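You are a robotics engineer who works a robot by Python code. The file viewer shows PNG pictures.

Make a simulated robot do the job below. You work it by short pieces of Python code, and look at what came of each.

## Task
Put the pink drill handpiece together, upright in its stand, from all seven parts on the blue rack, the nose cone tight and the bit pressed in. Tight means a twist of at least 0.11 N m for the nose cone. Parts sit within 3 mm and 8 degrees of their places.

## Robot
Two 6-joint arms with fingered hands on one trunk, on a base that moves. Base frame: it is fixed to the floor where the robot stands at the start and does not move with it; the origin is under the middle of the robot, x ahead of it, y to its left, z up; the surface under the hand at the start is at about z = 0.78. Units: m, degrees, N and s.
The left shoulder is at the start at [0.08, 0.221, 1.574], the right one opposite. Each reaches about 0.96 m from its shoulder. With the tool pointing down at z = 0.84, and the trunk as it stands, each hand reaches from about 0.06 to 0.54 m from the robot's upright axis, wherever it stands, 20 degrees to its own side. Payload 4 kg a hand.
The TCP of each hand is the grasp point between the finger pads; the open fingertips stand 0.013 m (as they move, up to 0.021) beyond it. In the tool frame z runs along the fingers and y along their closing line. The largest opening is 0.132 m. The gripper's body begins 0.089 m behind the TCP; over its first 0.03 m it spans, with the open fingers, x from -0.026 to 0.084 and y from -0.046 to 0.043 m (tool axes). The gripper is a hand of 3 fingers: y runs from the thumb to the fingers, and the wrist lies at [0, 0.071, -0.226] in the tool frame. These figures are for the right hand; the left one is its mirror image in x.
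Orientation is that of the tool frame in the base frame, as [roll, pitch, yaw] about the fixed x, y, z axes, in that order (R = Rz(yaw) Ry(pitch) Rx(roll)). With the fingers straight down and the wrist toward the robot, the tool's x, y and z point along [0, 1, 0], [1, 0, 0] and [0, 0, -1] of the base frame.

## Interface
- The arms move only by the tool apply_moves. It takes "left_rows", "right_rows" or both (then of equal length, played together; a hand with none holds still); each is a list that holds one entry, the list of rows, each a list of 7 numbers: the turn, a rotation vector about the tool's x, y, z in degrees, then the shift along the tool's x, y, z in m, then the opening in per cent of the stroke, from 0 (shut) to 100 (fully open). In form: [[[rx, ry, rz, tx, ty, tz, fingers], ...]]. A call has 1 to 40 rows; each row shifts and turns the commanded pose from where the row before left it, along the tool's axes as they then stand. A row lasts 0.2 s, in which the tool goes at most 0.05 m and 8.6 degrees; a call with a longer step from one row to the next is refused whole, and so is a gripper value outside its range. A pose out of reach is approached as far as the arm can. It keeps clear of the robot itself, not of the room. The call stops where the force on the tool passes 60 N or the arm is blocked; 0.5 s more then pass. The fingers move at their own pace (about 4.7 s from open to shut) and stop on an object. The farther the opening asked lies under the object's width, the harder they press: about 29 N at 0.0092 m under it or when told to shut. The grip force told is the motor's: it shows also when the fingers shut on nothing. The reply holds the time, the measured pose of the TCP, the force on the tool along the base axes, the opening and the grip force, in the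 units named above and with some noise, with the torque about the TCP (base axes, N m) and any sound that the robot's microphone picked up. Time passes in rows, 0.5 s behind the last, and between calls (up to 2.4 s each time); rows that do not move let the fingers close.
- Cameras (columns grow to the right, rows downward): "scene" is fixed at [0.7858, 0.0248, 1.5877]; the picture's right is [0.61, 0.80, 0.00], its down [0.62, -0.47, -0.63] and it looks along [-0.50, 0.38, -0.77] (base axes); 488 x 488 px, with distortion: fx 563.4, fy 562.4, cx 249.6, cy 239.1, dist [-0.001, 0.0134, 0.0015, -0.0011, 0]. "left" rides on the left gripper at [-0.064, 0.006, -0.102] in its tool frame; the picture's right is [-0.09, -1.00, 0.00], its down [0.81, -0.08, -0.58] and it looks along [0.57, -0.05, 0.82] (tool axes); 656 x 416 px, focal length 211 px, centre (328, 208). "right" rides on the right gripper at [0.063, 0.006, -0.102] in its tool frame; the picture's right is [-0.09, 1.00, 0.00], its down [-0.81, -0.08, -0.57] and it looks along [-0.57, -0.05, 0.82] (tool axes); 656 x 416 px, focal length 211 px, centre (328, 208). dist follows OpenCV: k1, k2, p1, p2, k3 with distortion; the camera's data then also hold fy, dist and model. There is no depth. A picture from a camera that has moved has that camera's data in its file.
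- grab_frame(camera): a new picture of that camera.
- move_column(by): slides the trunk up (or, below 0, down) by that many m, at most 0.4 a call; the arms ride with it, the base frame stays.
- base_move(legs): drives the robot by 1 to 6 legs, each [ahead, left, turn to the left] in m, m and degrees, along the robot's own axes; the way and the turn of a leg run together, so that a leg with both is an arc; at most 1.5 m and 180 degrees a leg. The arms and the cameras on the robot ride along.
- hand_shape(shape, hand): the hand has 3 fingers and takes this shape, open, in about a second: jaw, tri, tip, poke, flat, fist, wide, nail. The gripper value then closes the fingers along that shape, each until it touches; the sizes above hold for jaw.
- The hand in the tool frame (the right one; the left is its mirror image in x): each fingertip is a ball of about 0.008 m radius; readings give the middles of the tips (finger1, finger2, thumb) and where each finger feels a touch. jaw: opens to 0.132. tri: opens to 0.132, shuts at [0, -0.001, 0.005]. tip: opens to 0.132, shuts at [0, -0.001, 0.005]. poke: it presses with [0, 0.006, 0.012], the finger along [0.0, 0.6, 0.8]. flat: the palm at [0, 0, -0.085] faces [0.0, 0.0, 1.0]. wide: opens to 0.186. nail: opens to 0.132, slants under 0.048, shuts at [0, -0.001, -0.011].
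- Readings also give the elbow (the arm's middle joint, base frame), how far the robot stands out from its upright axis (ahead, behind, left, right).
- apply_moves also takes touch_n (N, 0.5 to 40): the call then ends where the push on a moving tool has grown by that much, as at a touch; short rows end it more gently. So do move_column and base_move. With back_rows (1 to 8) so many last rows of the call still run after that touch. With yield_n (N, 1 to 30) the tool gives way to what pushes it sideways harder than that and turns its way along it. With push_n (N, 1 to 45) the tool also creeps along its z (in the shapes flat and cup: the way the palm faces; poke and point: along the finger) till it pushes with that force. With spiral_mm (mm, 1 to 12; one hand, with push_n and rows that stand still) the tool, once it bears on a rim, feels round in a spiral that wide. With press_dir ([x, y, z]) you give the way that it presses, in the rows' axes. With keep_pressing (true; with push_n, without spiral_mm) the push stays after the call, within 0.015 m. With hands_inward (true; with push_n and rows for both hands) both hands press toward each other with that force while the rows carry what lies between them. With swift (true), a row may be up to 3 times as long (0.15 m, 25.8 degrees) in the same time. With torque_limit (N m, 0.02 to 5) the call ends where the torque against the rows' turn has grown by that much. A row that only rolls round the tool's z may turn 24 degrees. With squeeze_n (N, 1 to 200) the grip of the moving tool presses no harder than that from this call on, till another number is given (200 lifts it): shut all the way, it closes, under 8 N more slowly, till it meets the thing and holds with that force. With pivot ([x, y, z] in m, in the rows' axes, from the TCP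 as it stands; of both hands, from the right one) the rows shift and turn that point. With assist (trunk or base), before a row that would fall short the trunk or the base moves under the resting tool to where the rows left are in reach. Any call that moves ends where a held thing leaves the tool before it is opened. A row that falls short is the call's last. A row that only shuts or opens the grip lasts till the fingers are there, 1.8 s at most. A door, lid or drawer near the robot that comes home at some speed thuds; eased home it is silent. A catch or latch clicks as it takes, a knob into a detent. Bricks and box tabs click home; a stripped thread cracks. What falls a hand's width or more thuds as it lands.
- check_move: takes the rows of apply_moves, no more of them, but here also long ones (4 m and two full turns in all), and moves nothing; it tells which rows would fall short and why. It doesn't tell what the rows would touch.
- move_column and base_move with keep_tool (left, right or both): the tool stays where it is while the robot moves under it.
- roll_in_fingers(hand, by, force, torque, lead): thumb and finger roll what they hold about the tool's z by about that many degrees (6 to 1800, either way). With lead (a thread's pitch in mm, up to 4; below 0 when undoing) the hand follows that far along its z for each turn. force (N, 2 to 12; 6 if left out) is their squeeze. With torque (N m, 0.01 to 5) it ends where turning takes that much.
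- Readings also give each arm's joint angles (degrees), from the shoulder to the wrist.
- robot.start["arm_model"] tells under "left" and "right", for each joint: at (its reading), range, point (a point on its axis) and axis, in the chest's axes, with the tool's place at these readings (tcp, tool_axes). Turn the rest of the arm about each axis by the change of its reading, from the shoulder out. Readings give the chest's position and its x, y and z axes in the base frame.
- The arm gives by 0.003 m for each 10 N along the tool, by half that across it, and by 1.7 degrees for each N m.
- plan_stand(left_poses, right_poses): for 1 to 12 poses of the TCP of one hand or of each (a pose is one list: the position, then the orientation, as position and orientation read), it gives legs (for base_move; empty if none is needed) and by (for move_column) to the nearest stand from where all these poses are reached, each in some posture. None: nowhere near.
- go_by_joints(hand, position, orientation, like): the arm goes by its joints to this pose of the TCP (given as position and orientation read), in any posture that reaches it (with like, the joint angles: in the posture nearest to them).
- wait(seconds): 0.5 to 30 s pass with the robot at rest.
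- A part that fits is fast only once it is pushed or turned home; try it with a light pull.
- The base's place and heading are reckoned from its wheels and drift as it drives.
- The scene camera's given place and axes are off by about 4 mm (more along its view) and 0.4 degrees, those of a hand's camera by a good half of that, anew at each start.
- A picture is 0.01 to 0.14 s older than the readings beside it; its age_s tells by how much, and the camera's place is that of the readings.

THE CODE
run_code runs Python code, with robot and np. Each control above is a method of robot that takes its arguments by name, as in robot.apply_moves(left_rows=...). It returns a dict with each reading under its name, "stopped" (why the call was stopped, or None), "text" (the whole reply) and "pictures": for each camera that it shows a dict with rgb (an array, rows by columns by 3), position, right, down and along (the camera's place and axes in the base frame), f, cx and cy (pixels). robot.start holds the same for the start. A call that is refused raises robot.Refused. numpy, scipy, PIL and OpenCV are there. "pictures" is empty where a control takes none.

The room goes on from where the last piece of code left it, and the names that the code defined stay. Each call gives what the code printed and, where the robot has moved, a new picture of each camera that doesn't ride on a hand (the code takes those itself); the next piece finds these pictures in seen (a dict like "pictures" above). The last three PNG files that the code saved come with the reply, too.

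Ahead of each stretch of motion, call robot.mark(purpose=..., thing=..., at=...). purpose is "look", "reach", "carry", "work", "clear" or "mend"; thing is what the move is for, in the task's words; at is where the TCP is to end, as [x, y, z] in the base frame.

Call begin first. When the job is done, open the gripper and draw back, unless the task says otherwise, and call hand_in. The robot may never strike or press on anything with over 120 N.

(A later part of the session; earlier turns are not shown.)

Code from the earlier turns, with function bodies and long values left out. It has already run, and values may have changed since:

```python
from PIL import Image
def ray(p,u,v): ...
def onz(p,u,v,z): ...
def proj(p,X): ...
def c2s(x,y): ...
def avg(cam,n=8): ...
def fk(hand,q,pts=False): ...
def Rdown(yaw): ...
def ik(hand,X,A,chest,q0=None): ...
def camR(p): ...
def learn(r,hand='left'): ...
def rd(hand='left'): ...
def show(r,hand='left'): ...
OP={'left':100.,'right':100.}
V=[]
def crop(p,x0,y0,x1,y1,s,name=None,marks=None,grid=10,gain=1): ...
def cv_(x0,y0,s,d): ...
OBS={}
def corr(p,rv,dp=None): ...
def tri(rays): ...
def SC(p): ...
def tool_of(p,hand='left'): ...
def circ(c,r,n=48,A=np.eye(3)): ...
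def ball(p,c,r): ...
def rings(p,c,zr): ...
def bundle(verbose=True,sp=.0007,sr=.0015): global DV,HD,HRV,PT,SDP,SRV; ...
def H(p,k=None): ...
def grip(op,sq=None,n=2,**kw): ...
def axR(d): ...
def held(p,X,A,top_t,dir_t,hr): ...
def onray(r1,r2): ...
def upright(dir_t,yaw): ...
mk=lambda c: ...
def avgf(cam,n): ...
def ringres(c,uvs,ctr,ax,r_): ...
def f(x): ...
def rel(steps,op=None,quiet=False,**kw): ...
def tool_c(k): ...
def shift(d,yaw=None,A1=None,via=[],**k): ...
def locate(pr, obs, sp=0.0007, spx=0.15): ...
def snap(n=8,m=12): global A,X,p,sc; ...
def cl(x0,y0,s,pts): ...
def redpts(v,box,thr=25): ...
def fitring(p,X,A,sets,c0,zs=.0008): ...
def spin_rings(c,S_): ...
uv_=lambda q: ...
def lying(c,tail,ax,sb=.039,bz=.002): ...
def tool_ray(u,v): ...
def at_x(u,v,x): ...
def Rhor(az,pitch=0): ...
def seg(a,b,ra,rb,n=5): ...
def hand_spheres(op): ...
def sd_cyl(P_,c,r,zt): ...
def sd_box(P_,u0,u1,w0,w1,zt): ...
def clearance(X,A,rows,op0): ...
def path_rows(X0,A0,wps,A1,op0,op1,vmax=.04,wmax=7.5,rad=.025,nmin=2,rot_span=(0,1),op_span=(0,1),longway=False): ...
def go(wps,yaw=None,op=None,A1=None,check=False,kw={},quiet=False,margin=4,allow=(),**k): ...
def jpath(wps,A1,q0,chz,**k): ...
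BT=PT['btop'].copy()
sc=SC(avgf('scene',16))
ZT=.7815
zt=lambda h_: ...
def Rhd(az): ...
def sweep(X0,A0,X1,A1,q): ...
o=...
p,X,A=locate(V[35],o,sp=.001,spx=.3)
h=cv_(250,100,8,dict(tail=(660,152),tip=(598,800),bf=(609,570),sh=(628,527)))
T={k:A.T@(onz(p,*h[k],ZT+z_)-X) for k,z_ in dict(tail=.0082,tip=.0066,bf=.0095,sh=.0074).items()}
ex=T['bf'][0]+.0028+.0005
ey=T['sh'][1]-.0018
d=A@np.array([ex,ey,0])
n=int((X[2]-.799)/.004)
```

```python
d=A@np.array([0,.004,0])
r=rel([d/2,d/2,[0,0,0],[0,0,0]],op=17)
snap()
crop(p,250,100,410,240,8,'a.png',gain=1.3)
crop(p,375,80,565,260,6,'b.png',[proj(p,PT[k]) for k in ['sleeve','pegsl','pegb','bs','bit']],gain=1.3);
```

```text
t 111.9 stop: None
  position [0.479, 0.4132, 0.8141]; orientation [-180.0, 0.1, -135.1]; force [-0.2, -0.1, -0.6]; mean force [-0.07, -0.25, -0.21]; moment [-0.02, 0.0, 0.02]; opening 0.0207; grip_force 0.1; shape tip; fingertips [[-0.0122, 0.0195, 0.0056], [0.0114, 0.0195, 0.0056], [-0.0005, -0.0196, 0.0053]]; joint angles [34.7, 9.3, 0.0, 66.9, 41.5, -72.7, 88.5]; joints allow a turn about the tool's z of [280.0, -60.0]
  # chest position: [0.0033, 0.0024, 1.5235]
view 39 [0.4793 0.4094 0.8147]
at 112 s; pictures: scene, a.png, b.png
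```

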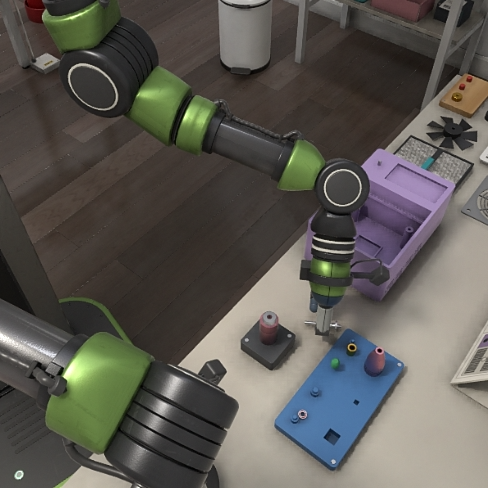

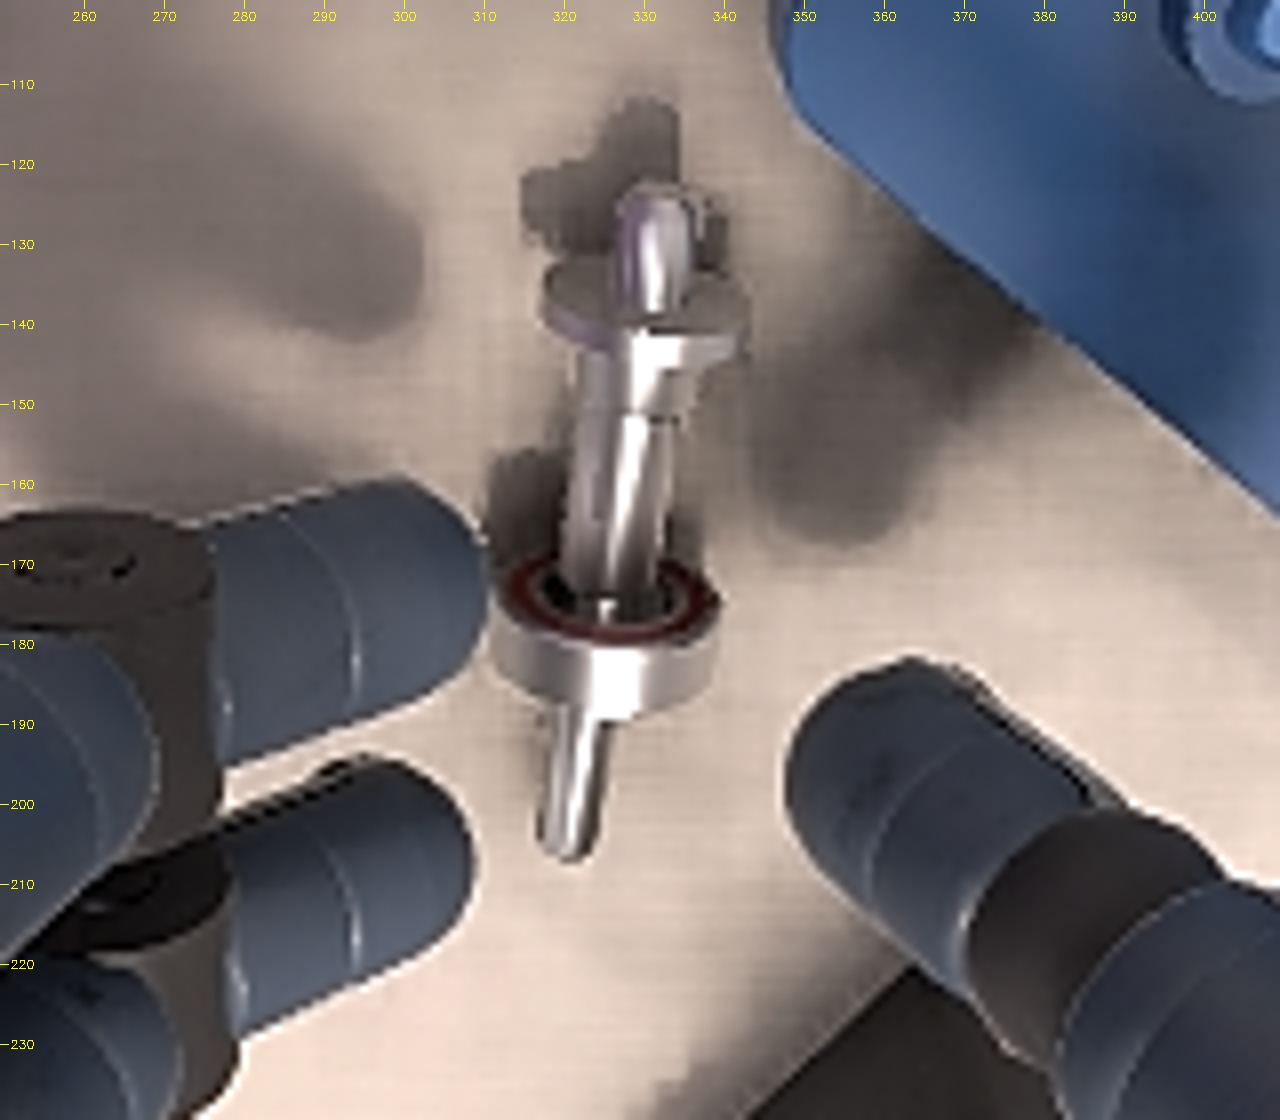

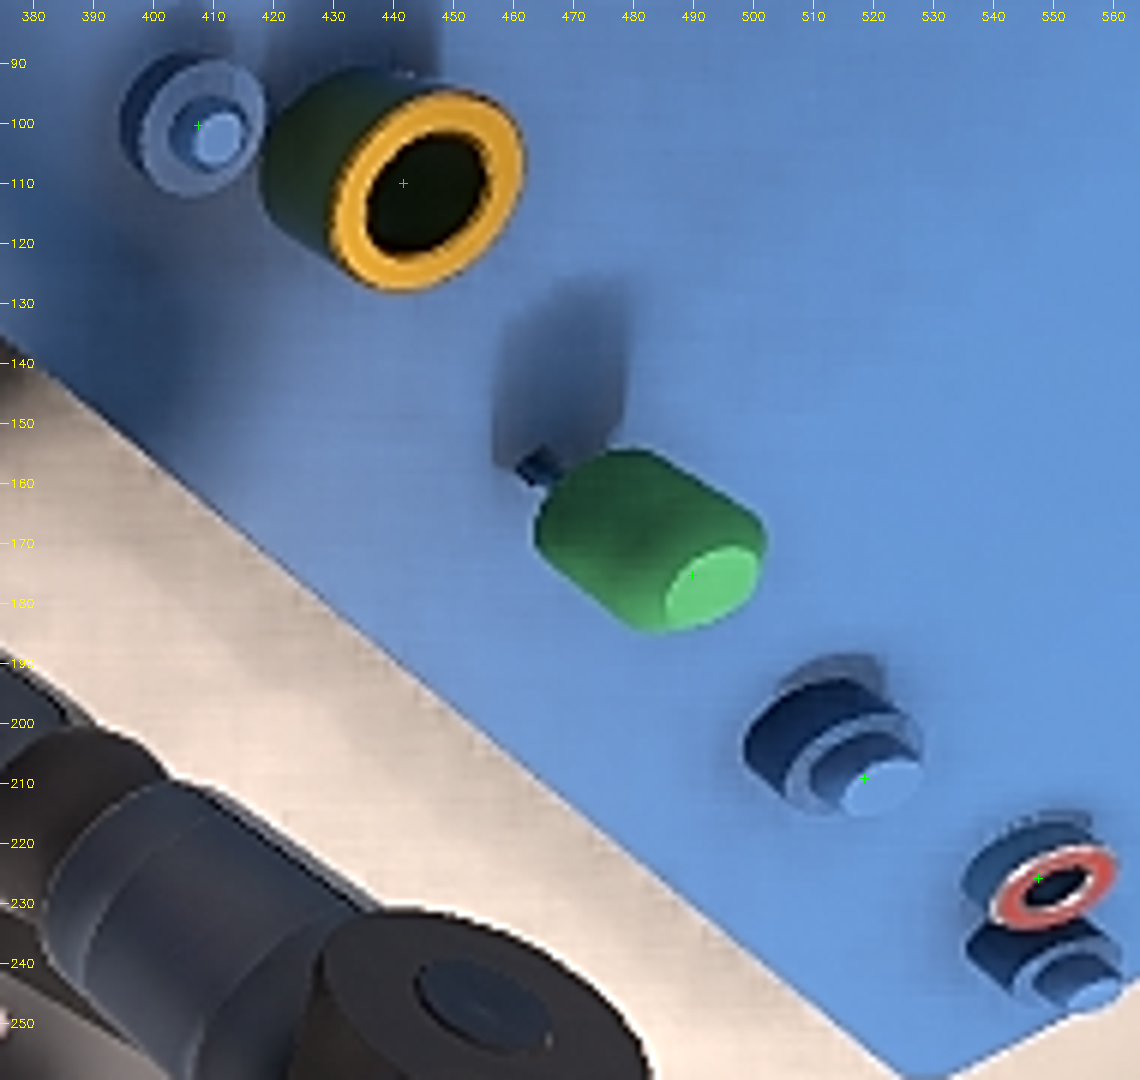

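```python
o=cv_(375,80,6,dict(sleeve=(427,192),pegsl=(217,138),pegb=(880,787),bs=(1054,886),bit=(712,587)));OBS[39]=o
p,X,A=locate(V[39],o,sp=.001,spx=.3)
h=cv_(250,100,8,dict(tail=(660,198),tip=(568,842),bf=(609,600),sh=(610,582)))
T={k:A.T@(onz(p,*h[k],ZT+z_)-X) for k,z_ in dict(tail=.0082,tip=.0066,bf=.0095,sh=.0074).items()}
ax=T['tip']-T['tail'];ang=np.degrees(np.arctan2(ax[1],ax[0]));print(T,np.linalg.norm(ax),ang)
ex=T['bf'][0]+.003; ey=T['bf'][1]-.002; print(ex,ey)
n=int((X[2]-.799)/.004)
rows=[[0,0,ang/2,ex/2,ey/2,.002,17]]*2+[[0,0,0,0,0,.004,17]]*(n-1)+[[0,0,0,0,0,.0015,17]]*7
r=robot.apply_moves(left_rows=[[[float(v) for v in q] for q in rows]],touch_n=2);show(r)
snap()
crop(p,270,120,390,250,8,'a.png',[proj(p,X+A@np.array(t)) for t in ([-.012,.002,.0065],[0,.002,.0065],[.012,.002,.0065])],gain=1.3);
```

```text
shift [-0.7575  1.4611 -0.7606] res [-0.3949  0.3837  0.2063 -0.4177  0.1245 -0.0014 -0.1666  0.0797  0.1608 -0.071 ]
{'tail': array([-0.0348,  0.0019,  0.0243]), 'tip': array([0.0228, 0.0041, 0.0258]), 'bf': array([-0.0034,  0.0027,  0.0229]), 'sh': array([-0.004 ,  0.0027,  0.025 ])} 0.057630001677872994 2.2278627017394492
-0.0004471881250451724 0.0007048272903880273
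t 114.6 stop: stopped in row 11 (left hand): the force on the tool changed by as much as was asked; the commanded pose now lies on the row's line, as far along as the tool got
  position [0.4787, 0.4114, 0.7941]; orientation [179.9, 0.0, -137.2]; force [-0.2, 0.5, 0.4]; moment [-0.02, 0.0, 0.0]; opening 0.021; grip_force 0.2; shape tip; fingertips [[-0.0122, 0.0195, 0.0056], [0.0114, 0.0195, 0.0056], [0.0009, -0.0198, 0.0035]]; touch [None, None, [0.0004, -0.0224, 0.0156]]; joint angles [34.8, 11.1, 0.0, 61.1, 42.3, -71.2, 84.2]; joints allow a turn about the tool's z of [280.0, -60.0]
  # chest position: [0.0035, 0.0025, 1.5235]
  # stopped in row 11 (left hand): the force on the tool changed by as much as was asked; the commanded pose now lies on the row's line, as far along as the tool got
view 40 [0.4791 0.4099 0.7952]
at 115 s; pictures: scene, a.png
```

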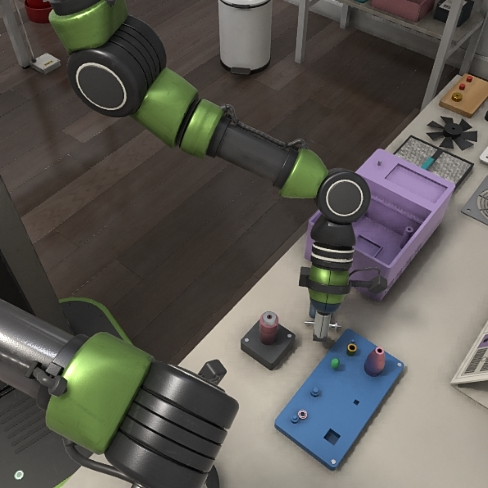

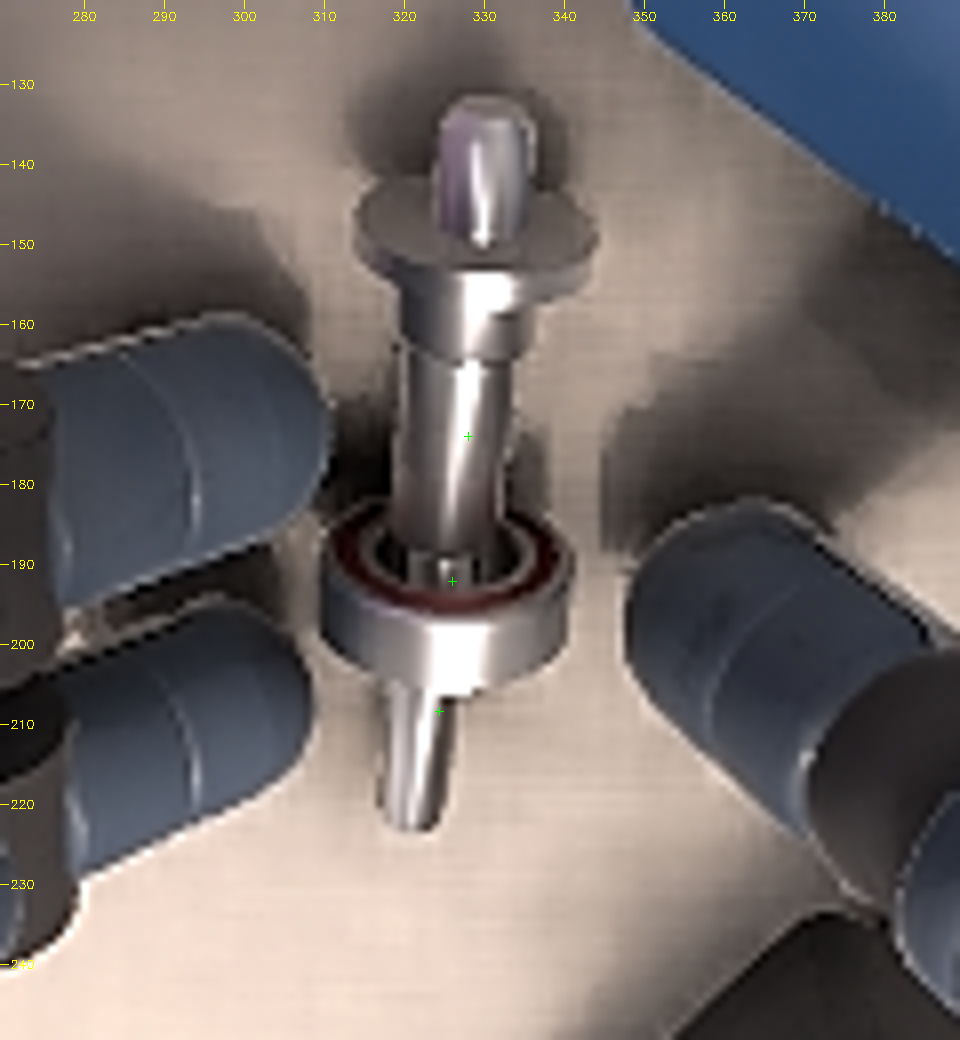

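```python
rows=[[0,0,0,0,.0004,-.0008,13],[0,0,0,0,0,0,10.3]]+[[0,0,0,.001,0,0,10.3]]+[[0,0,0,.003,0,0,10.3]]*5+[[0,0,0,.001,0,0,10.3]]
print(clearance(X,A,rows,17))
r=robot.apply_moves(left_rows=[rows],touch_n=4);OP['left']=10.3;show(r)
snap()
crop(p,270,85,390,235,8,'a.png',[proj(p,X+A@np.array(t)) for t in ([-.012,.002,.0065],[0,.002,.0065],[.012,.002,.0065])],gain=1.3)
crop(sc,270,285,360,375,10,'b.png',gain=1.2);
```

```text
{'table': 1.2, 'stand': 8.0, 'rack': 17.4, 'box': 50.7, 'body': 31.0, 'cone': 61.0, 'bit': 30.6, 'sleeve': 35.8, 'rhand': 182.9}
t 117.4 stop: None
  position [0.4654, 0.4, 0.7961]; orientation [179.9, 0.0, -137.2]; force [0.8, 0.1, 0.4]; moment [0.02, 0.03, -0.01]; opening 0.0141; grip_force 0.0; shape tip; fingertips [[-0.0115, 0.0153, 0.0071], [0.0131, 0.0147, 0.0061], [-0.0003, -0.0159, 0.0047]]; joint angles [34.5, 8.1, 0.0, 65.3, 42.0, -71.9, 85.2]; joints allow a turn about the tool's z of [280.0, -60.0]
  # chest position: [0.0032, 0.0023, 1.5235]
view 41 [0.4659 0.4012 0.7967]
at 118 s; pictures: scene, a.png, b.png
```

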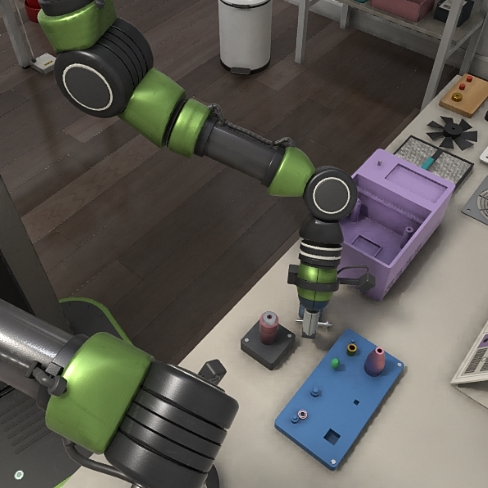

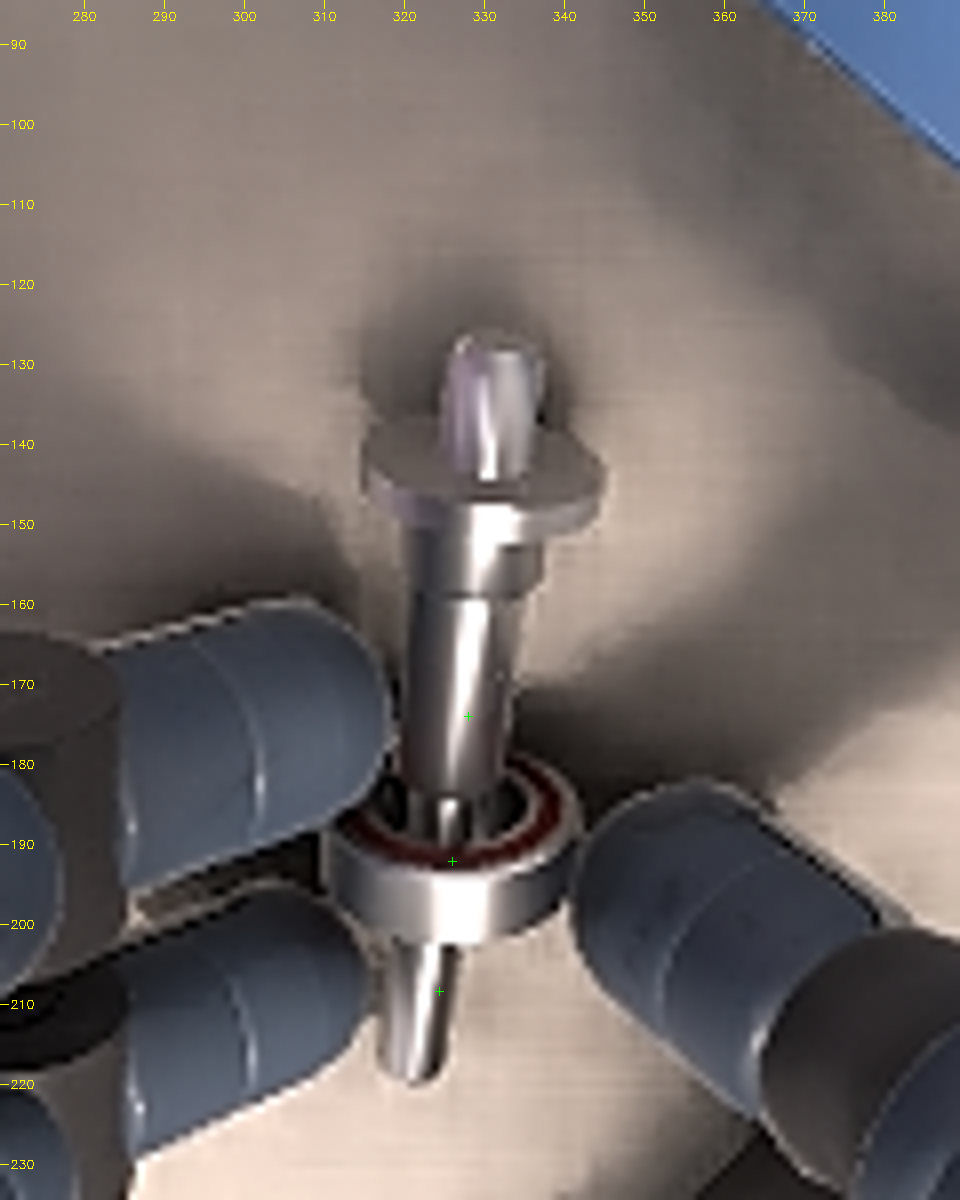

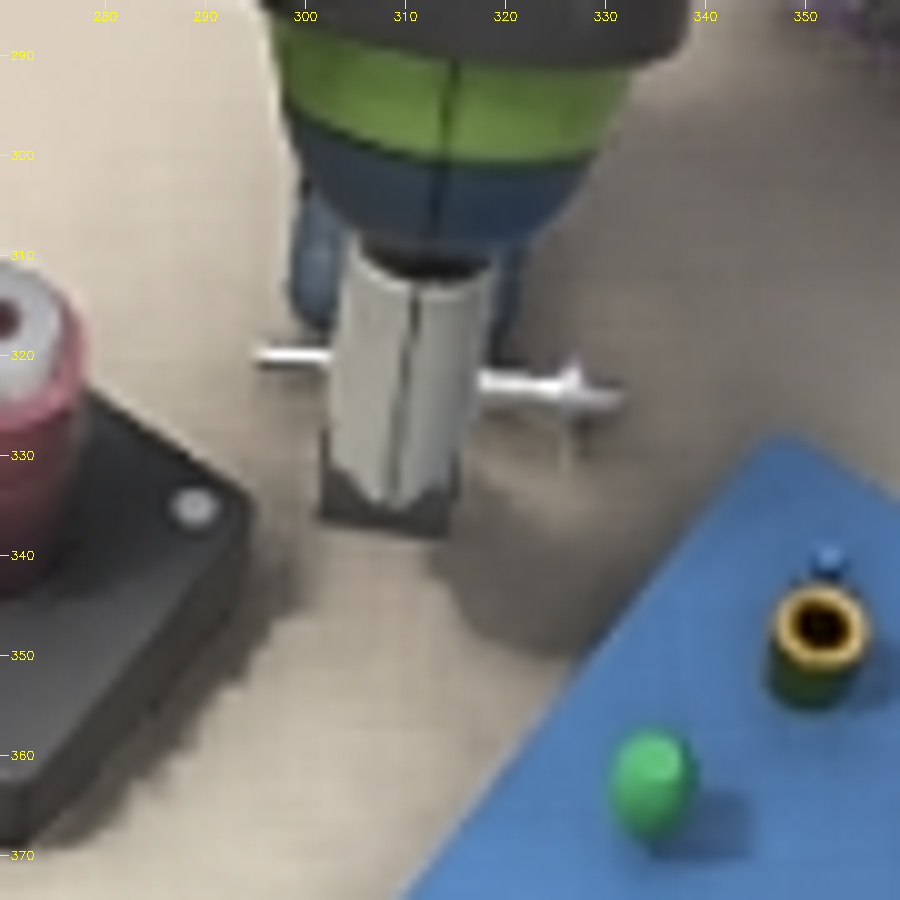

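```python
zt=lambda h_: X[2]-.0152+h_
h=cv_(270,85,8,dict(tail=(497,350),tip=(410,1062),bf=(452,812)))
T={k:A.T@(onz(p,*h[k],zt(z_))-X) for k,z_ in dict(tail=.0082,tip=.0066,bf=.0095).items()}
tail,tip=X+A@T['tail'],X+A@T['tip'];axw=(tip-tail)/np.linalg.norm(tip-tail);psi=np.degrees(np.arctan2(-axw[1],-axw[0]));print(T,np.linalg.norm(tip-tail),psi)
g=X+A@T['bf']+axw*.0135
robot.mark(purpose='mend',thing='large bearing',at=[g[0],g[1],.797])
r=go([X+[0,0,.026],(g[0],g[1],.824),(g[0],g[1],.818)],yaw=psi+90,op=24.5,vmax=.008,rad=.008,rot_span=(.48,.95),op_span=(0,.5),wmax=8.4,margin=0)
snap()
crop(p,250,110,420,240,8,'a.png',[proj(p,tail),proj(p,tip)],gain=1.3)
Image.fromarray(V[-1]['rgb'].astype(np.uint8)).resize((1640,1040),Image.LANCZOS).save('c.png')
```

```text
{'tail': array([-0.0371,  0.0026,  0.007 ]), 'tip': array([0.021 , 0.0036, 0.0086]), 'bf': array([-0.0046,  0.0025,  0.0057])} 0.05811538847276217 41.86036403156895
26 rows; clearance {'table': 2.6, 'stand': 9.9, 'rack': 31.5, 'body': 5.4}
t 123.1 stop: None
  position [0.458, 0.3963, 0.8157]; orientation [179.9, 0.0, 131.6]; force [-0.6, -0.1, 0.5]; moment [0.0, 0.03, 0.03]; opening 0.0323; grip_force 0.0; shape tip; fingertips [[-0.0125, 0.0239, 0.0058], [0.0127, 0.0235, 0.0052], [-0.0001, -0.0256, 0.0044]]; joint angles [27.4, 20.7, 0.0, 51.2, 9.7, -110.4, 14.4]; joints allow a turn about the tool's z of [190.0, -160.0]
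  # chest position: [0.0036, 0.0024, 1.5235]
view 42 [0.4575 0.396  0.8153]
at 123 s; pictures: scene, a.png, c.png
```

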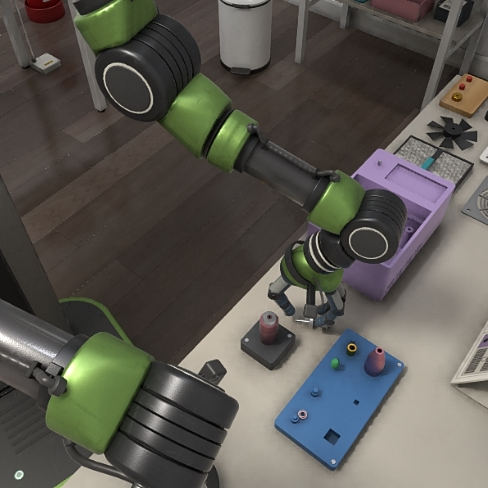

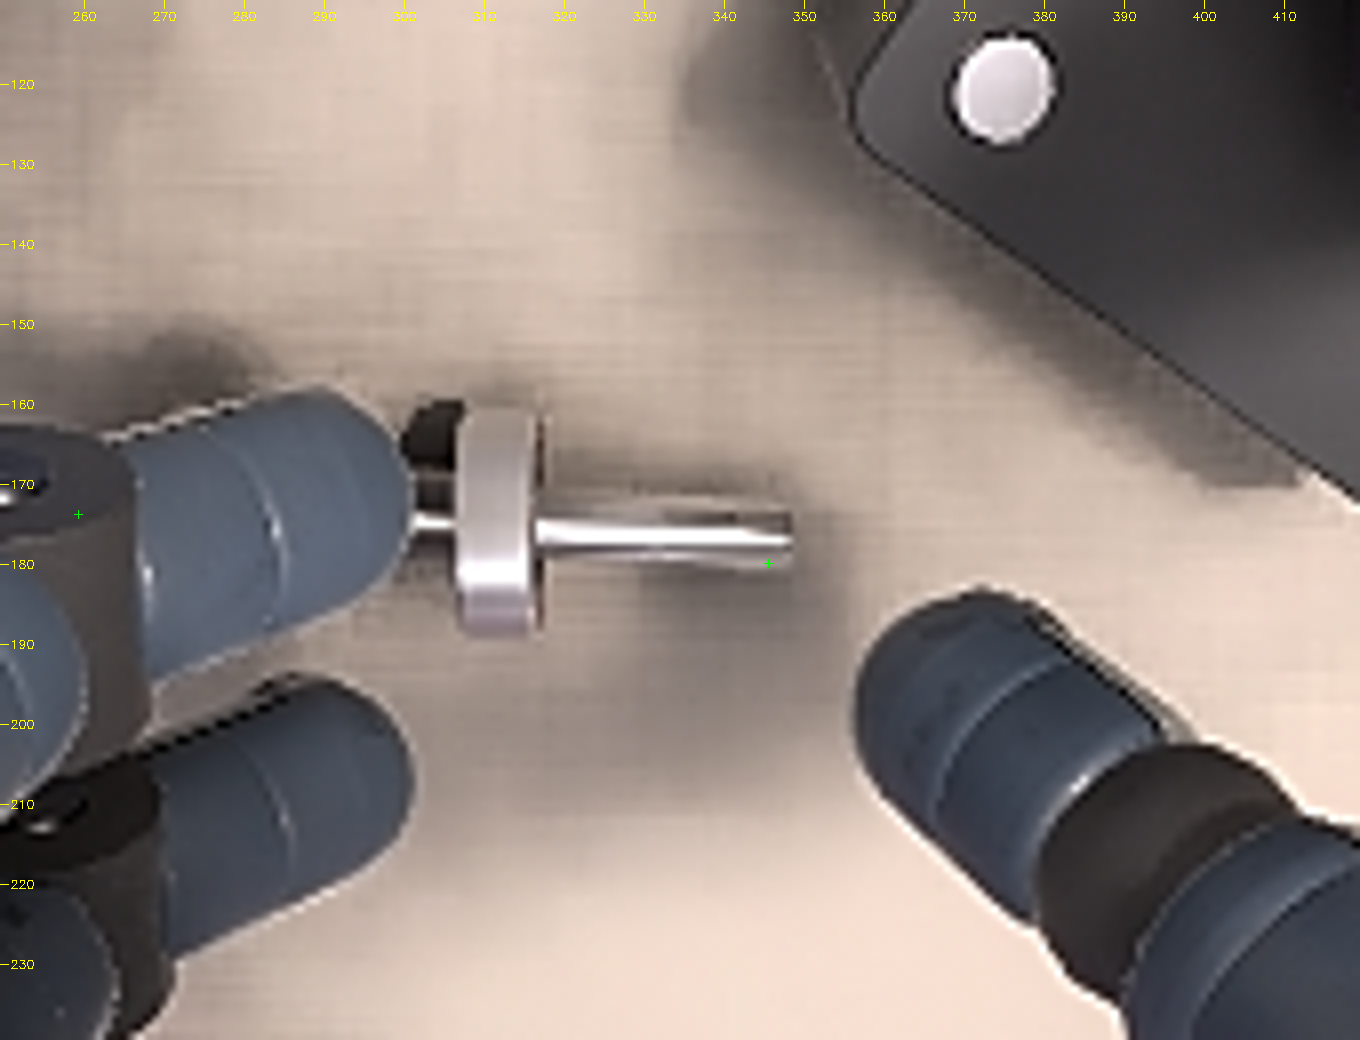

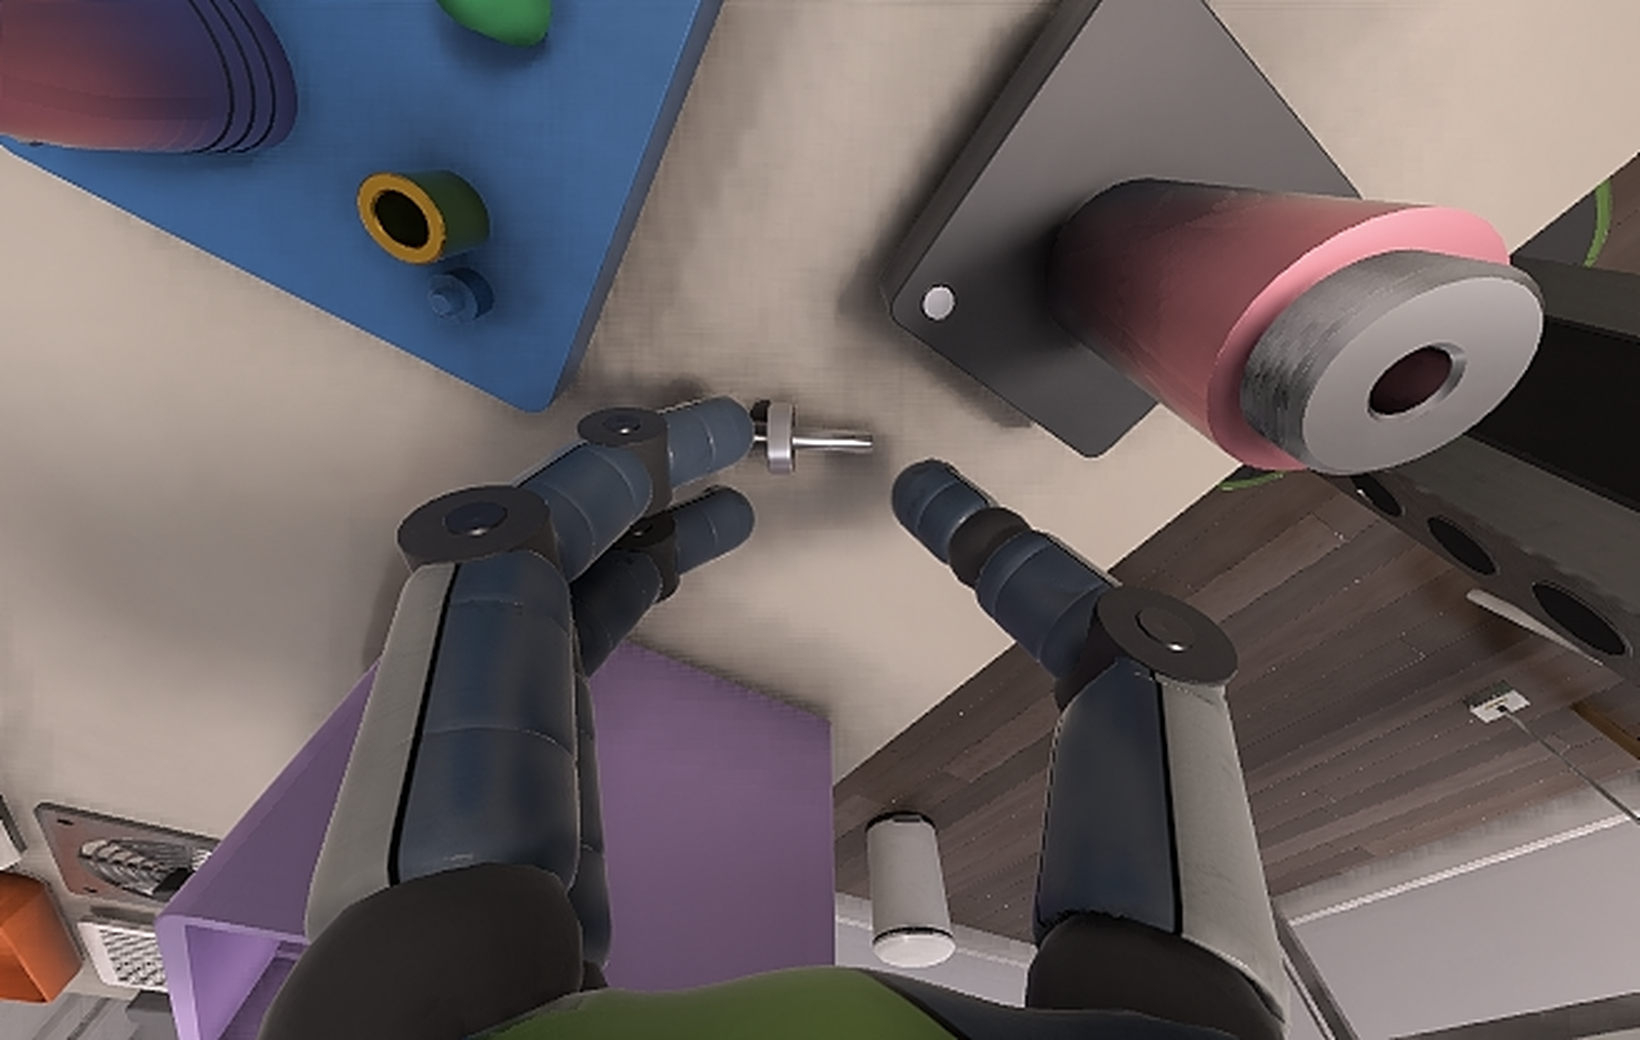

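```python
o=cv_(0,0,2.5,dict(sleeve=(402,218),pegsl=(441,300),btop=(1417,381)));o.update(cv_(250,110,8,dict(sB=(1004,90))));OBS[42]=o
p,X,A=locate(V[42],o,sp=.001,spx=.3)
h=cv_(250,110,8,dict(tip=(793,539),sh=(430,516),b0=(457,518),b1=(540,523)))
T={k:A.T@(onz(p,*h[k],ZT+z_)-X) for k,z_ in dict(tip=.0066,sh=.0074,b0=.0074,b1=.0072).items()}
ax=T['sh']-T['tip'];ang=-np.degrees(np.arctan2(ax[0],ax[1]));print(T,ang)
ex=(T['tip'][0]+T['sh'][0])/2; ey=T['b0'][1]-.0135; print(ex,ey)
n=int((X[2]-.799)/.004)
rows=[[0,0,ang/2,ex/2,ey/2,.001,24.5]]*2+[[0,0,0,0,0,.004,24.5]]*(n-1)+[[0,0,0,0,0,.0015,24.5]]*8
print(clearance(X,A,rows[:-2],24.5))
r=robot.apply_moves(left_rows=[[[float(v) for v in q] for q in rows]],touch_n=2);show(r)
snap()
crop(p,250,130,420,250,8,'a.png',[proj(p,X+np.array([[0,.03,.008],[0,-.03,.008]])@A.T)],gain=1.3)
crop(sc,270,285,360,375,10,'b.png',gain=1.2);
```

```text
shift [-0.337   0.2971  0.5609] res [-0.1695 -0.7388 -0.0447 -0.0885 -0.3134  0.72    0.8918 -0.5304]
{'tip': array([-0.0008, -0.0133,  0.0278]), 'sh': array([-0.0003,  0.0176,  0.027 ]), 'b0': array([-0.0004,  0.0153,  0.027 ]), 'b1': array([-0.0005,  0.0083,  0.0272])} -0.8216632338034952
-0.0005534071251535039 0.0018248728176491757
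{'table': -1.4, 'stand': 11.5, 'rack': 16.3, 'box': 67.9, 'body': 24.2, 'cone': 63.2, 'bit': 51.3, 'sleeve': 34.5, 'rhand': 156.6}
t 126.0 stop: stopped in row 12 (left hand): the force on the tool changed by as much as was asked; the commanded pose now lies on the row's line, as far along as the tool got
  position [0.4605, 0.3985, 0.7959]; orientation [180.0, 0.0, 132.2]; force [-0.7, 0.3, 1.8]; moment [0.04, -0.01, 0.02]; opening 0.0327; grip_force 0.0; shape tip; fingertips [[-0.0118, 0.0244, 0.0048], [0.0127, 0.0235, 0.0052], [-0.0001, -0.0256, 0.0044]]; touch [None, [0.01, 0.0243, 0.0116], None]; joint angles [27.5, 24.0, 0.0, 42.0, 9.7, -104.6, 13.8]; joints allow a turn about the tool's z of [190.0, -150.0]
  # chest position: [0.0037, 0.0025, 1.5235]
  # stopped in row 12 (left hand): the force on the tool changed by as much as was asked; the commanded pose now lies on the row's line, as far along as the tool got
view 43 [0.4589 0.3963 0.7951]
at 126 s; pictures: scene, a.png, b.png
```

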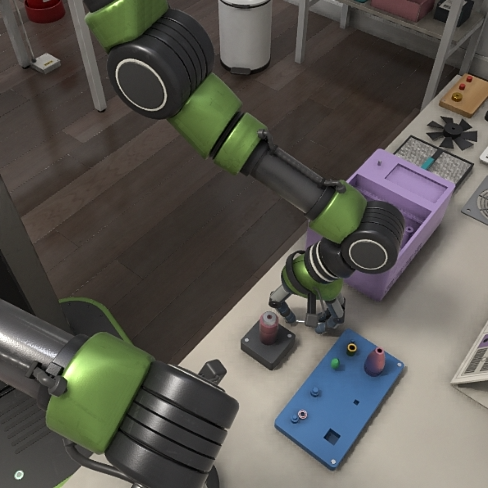

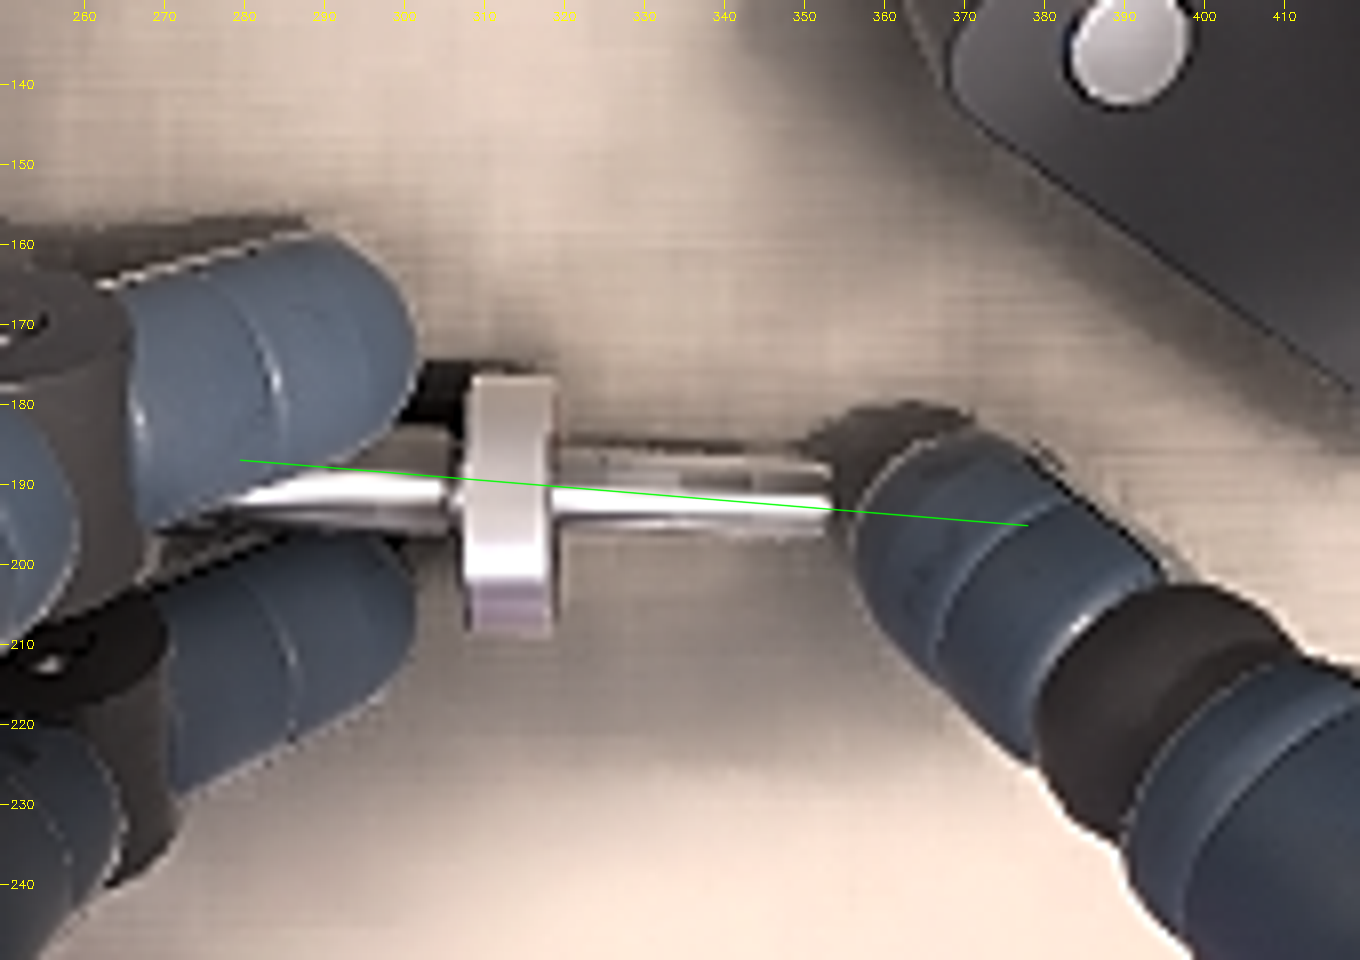

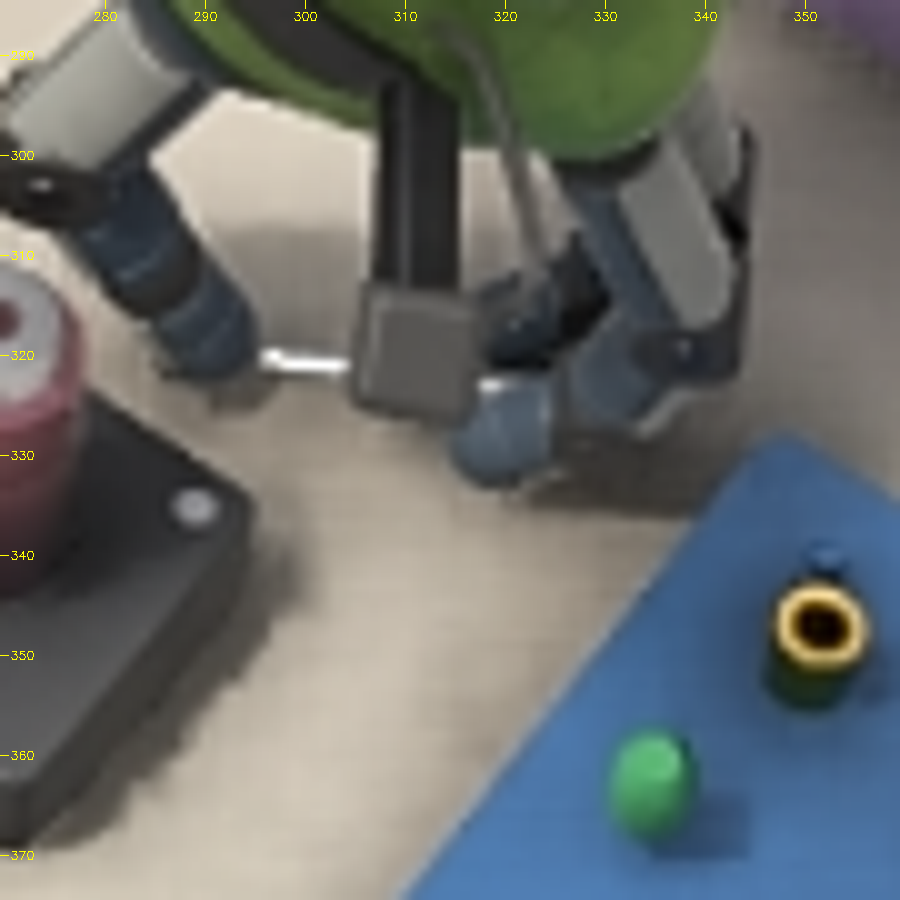

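```python
rows=[[0,0,0,0,.001,-.0005,22]]+[[0,0,0,0,.001,0,float(v)] for v in (19,16,13,10,6.8)]+[[0,0,0,0,0,0,6.8]]
r=robot.apply_moves(left_rows=[rows],squeeze_n=3);OP['left']=6.8;show(r)
snap()
crop(p,250,130,420,250,8,'a.png',[proj(p,X+np.array([[0,.03,.008],[0,-.03,.008]])@A.T)],gain=1.3)
crop(sc,270,285,360,375,10,'b.png',gain=1.2);
```

```text
t 128.2 stop: None
  position [0.4642, 0.4022, 0.7953]; orientation [180.0, 0.0, 132.2]; force [-0.1, 0.2, 0.0]; moment [0.0, -0.02, -0.05]; opening 0.014; grip_force 3.3; shape tip; fingertips [[-0.0129, 0.0133, 0.0048], [0.0116, 0.0123, 0.0055], [0.0001, -0.0138, 0.0029]]; joint angles [27.7, 25.3, 0.0, 39.8, 9.5, -103.9, 13.5]; joints allow a turn about the tool's z of [190.0, -150.0]
  # chest position: [0.0038, 0.0025, 1.5235]
view 44 [0.4631 0.4012 0.7956]
at 128 s; pictures: scene, a.png, b.png
```

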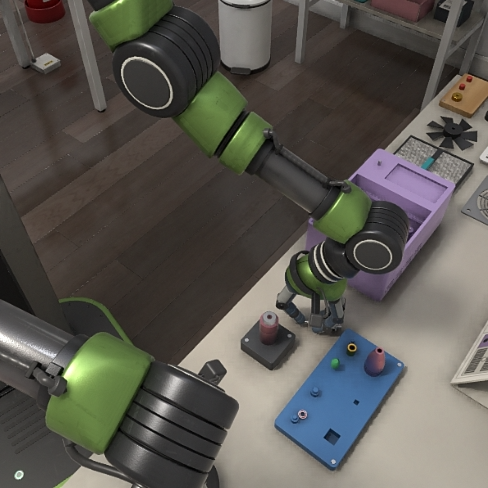

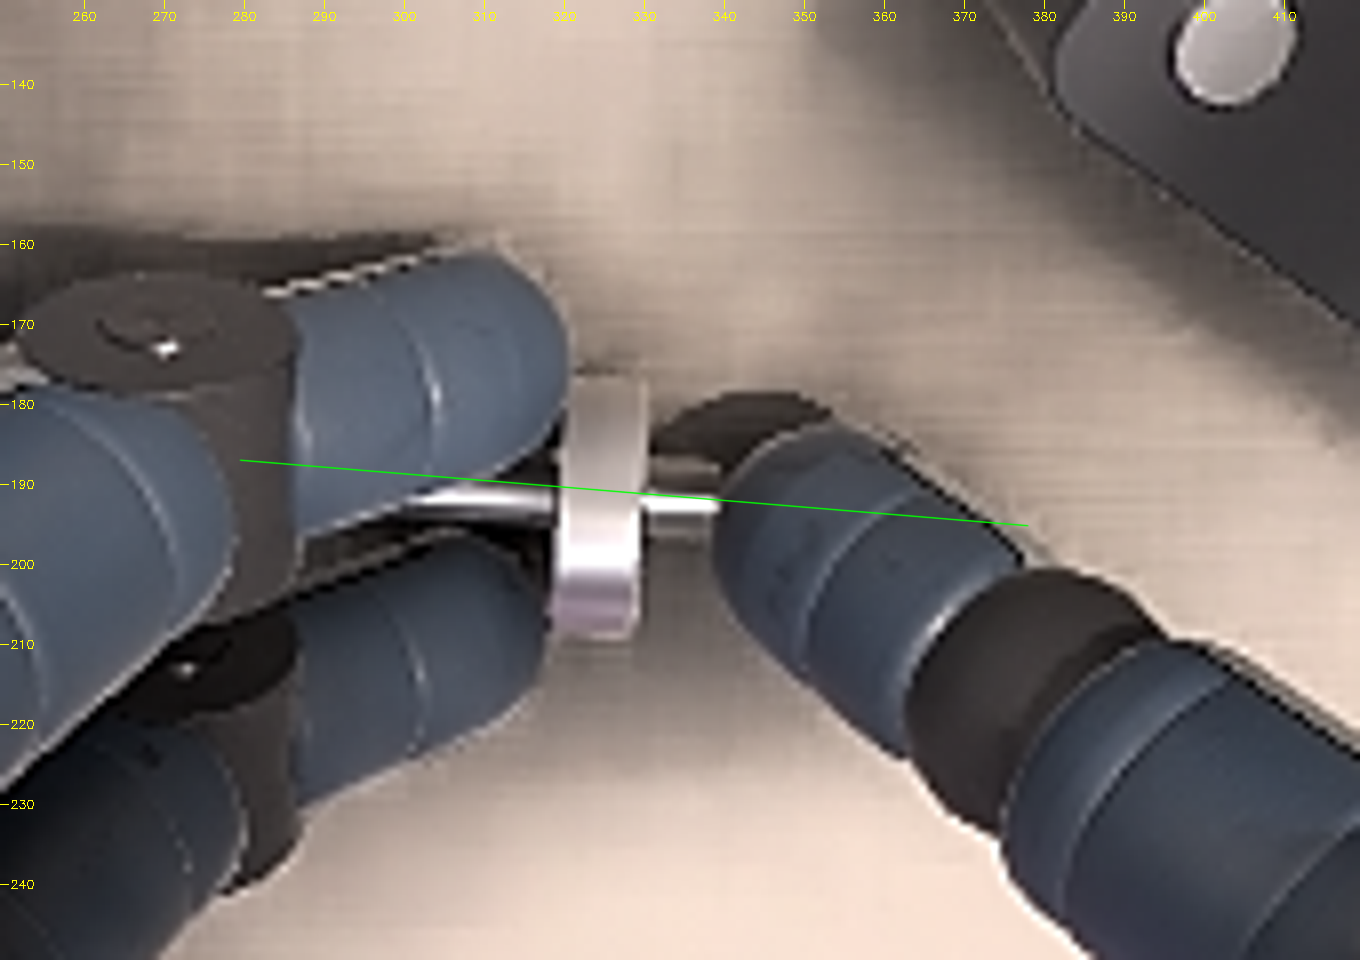

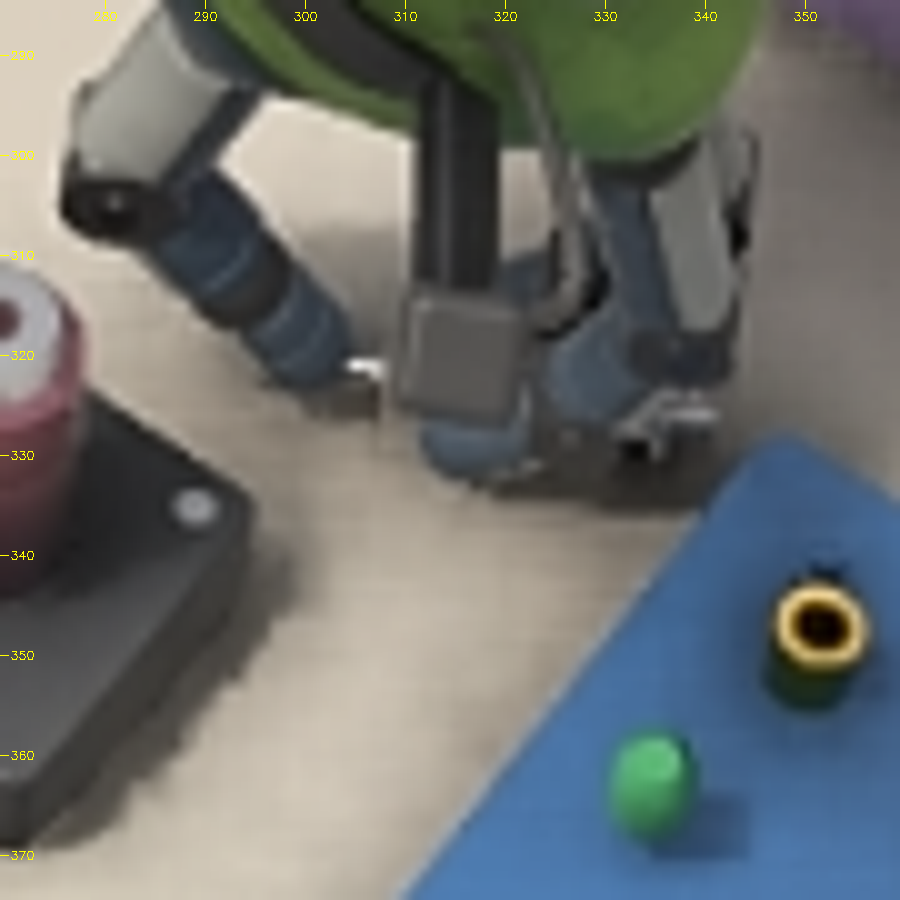

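```python
q=avgf('left',4); print(np.abs(q['rgb'][170:215,300:360]-V[-1]['rgb'][170:215,300:360]).mean())
if np.abs(q['rgb'][170:215,300:360]-V[-1]['rgb'][170:215,300:360]).mean()<6:
    r=grip(4.4,n=2)
snap()
crop(p,270,160,390,230,11,'a.png',[proj(p,X+np.array([[0,.03,.008],[0,-.03,.008]])@A.T)],gain=1.3);
```

```text
1.4017592592592591
t 129.7 stop: stopped in row 2 (left hand): the held thing left the tool; the commanded pose is now the measured one
  position [0.4641, 0.4021, 0.7952]; orientation [180.0, 0.0, 132.2]; force [-0.5, -0.3, 0.5]; mean force [-0.12, 0.24, 0.15]; moment [0.01, 0.0, 0.01]; opening 0.0064; grip_force 0.1; shape tip; fingertips [[-0.0119, 0.0105, 0.0055], [0.012, 0.0106, 0.0051], [-0.0002, -0.0117, 0.0036]]; joint angles [27.7, 25.3, 0.0, 39.8, 9.5, -103.9, 13.5]; joints allow a turn about the tool's z of [190.0, -160.0]
  # chest position: [0.0038, 0.0025, 1.5235]
  # stopped in row 2 (left hand): the held thing left the tool; the commanded pose is now the measured one
view 45 [0.4629 0.4011 0.7955]
at 130 s; pictures: scene, a.png
```

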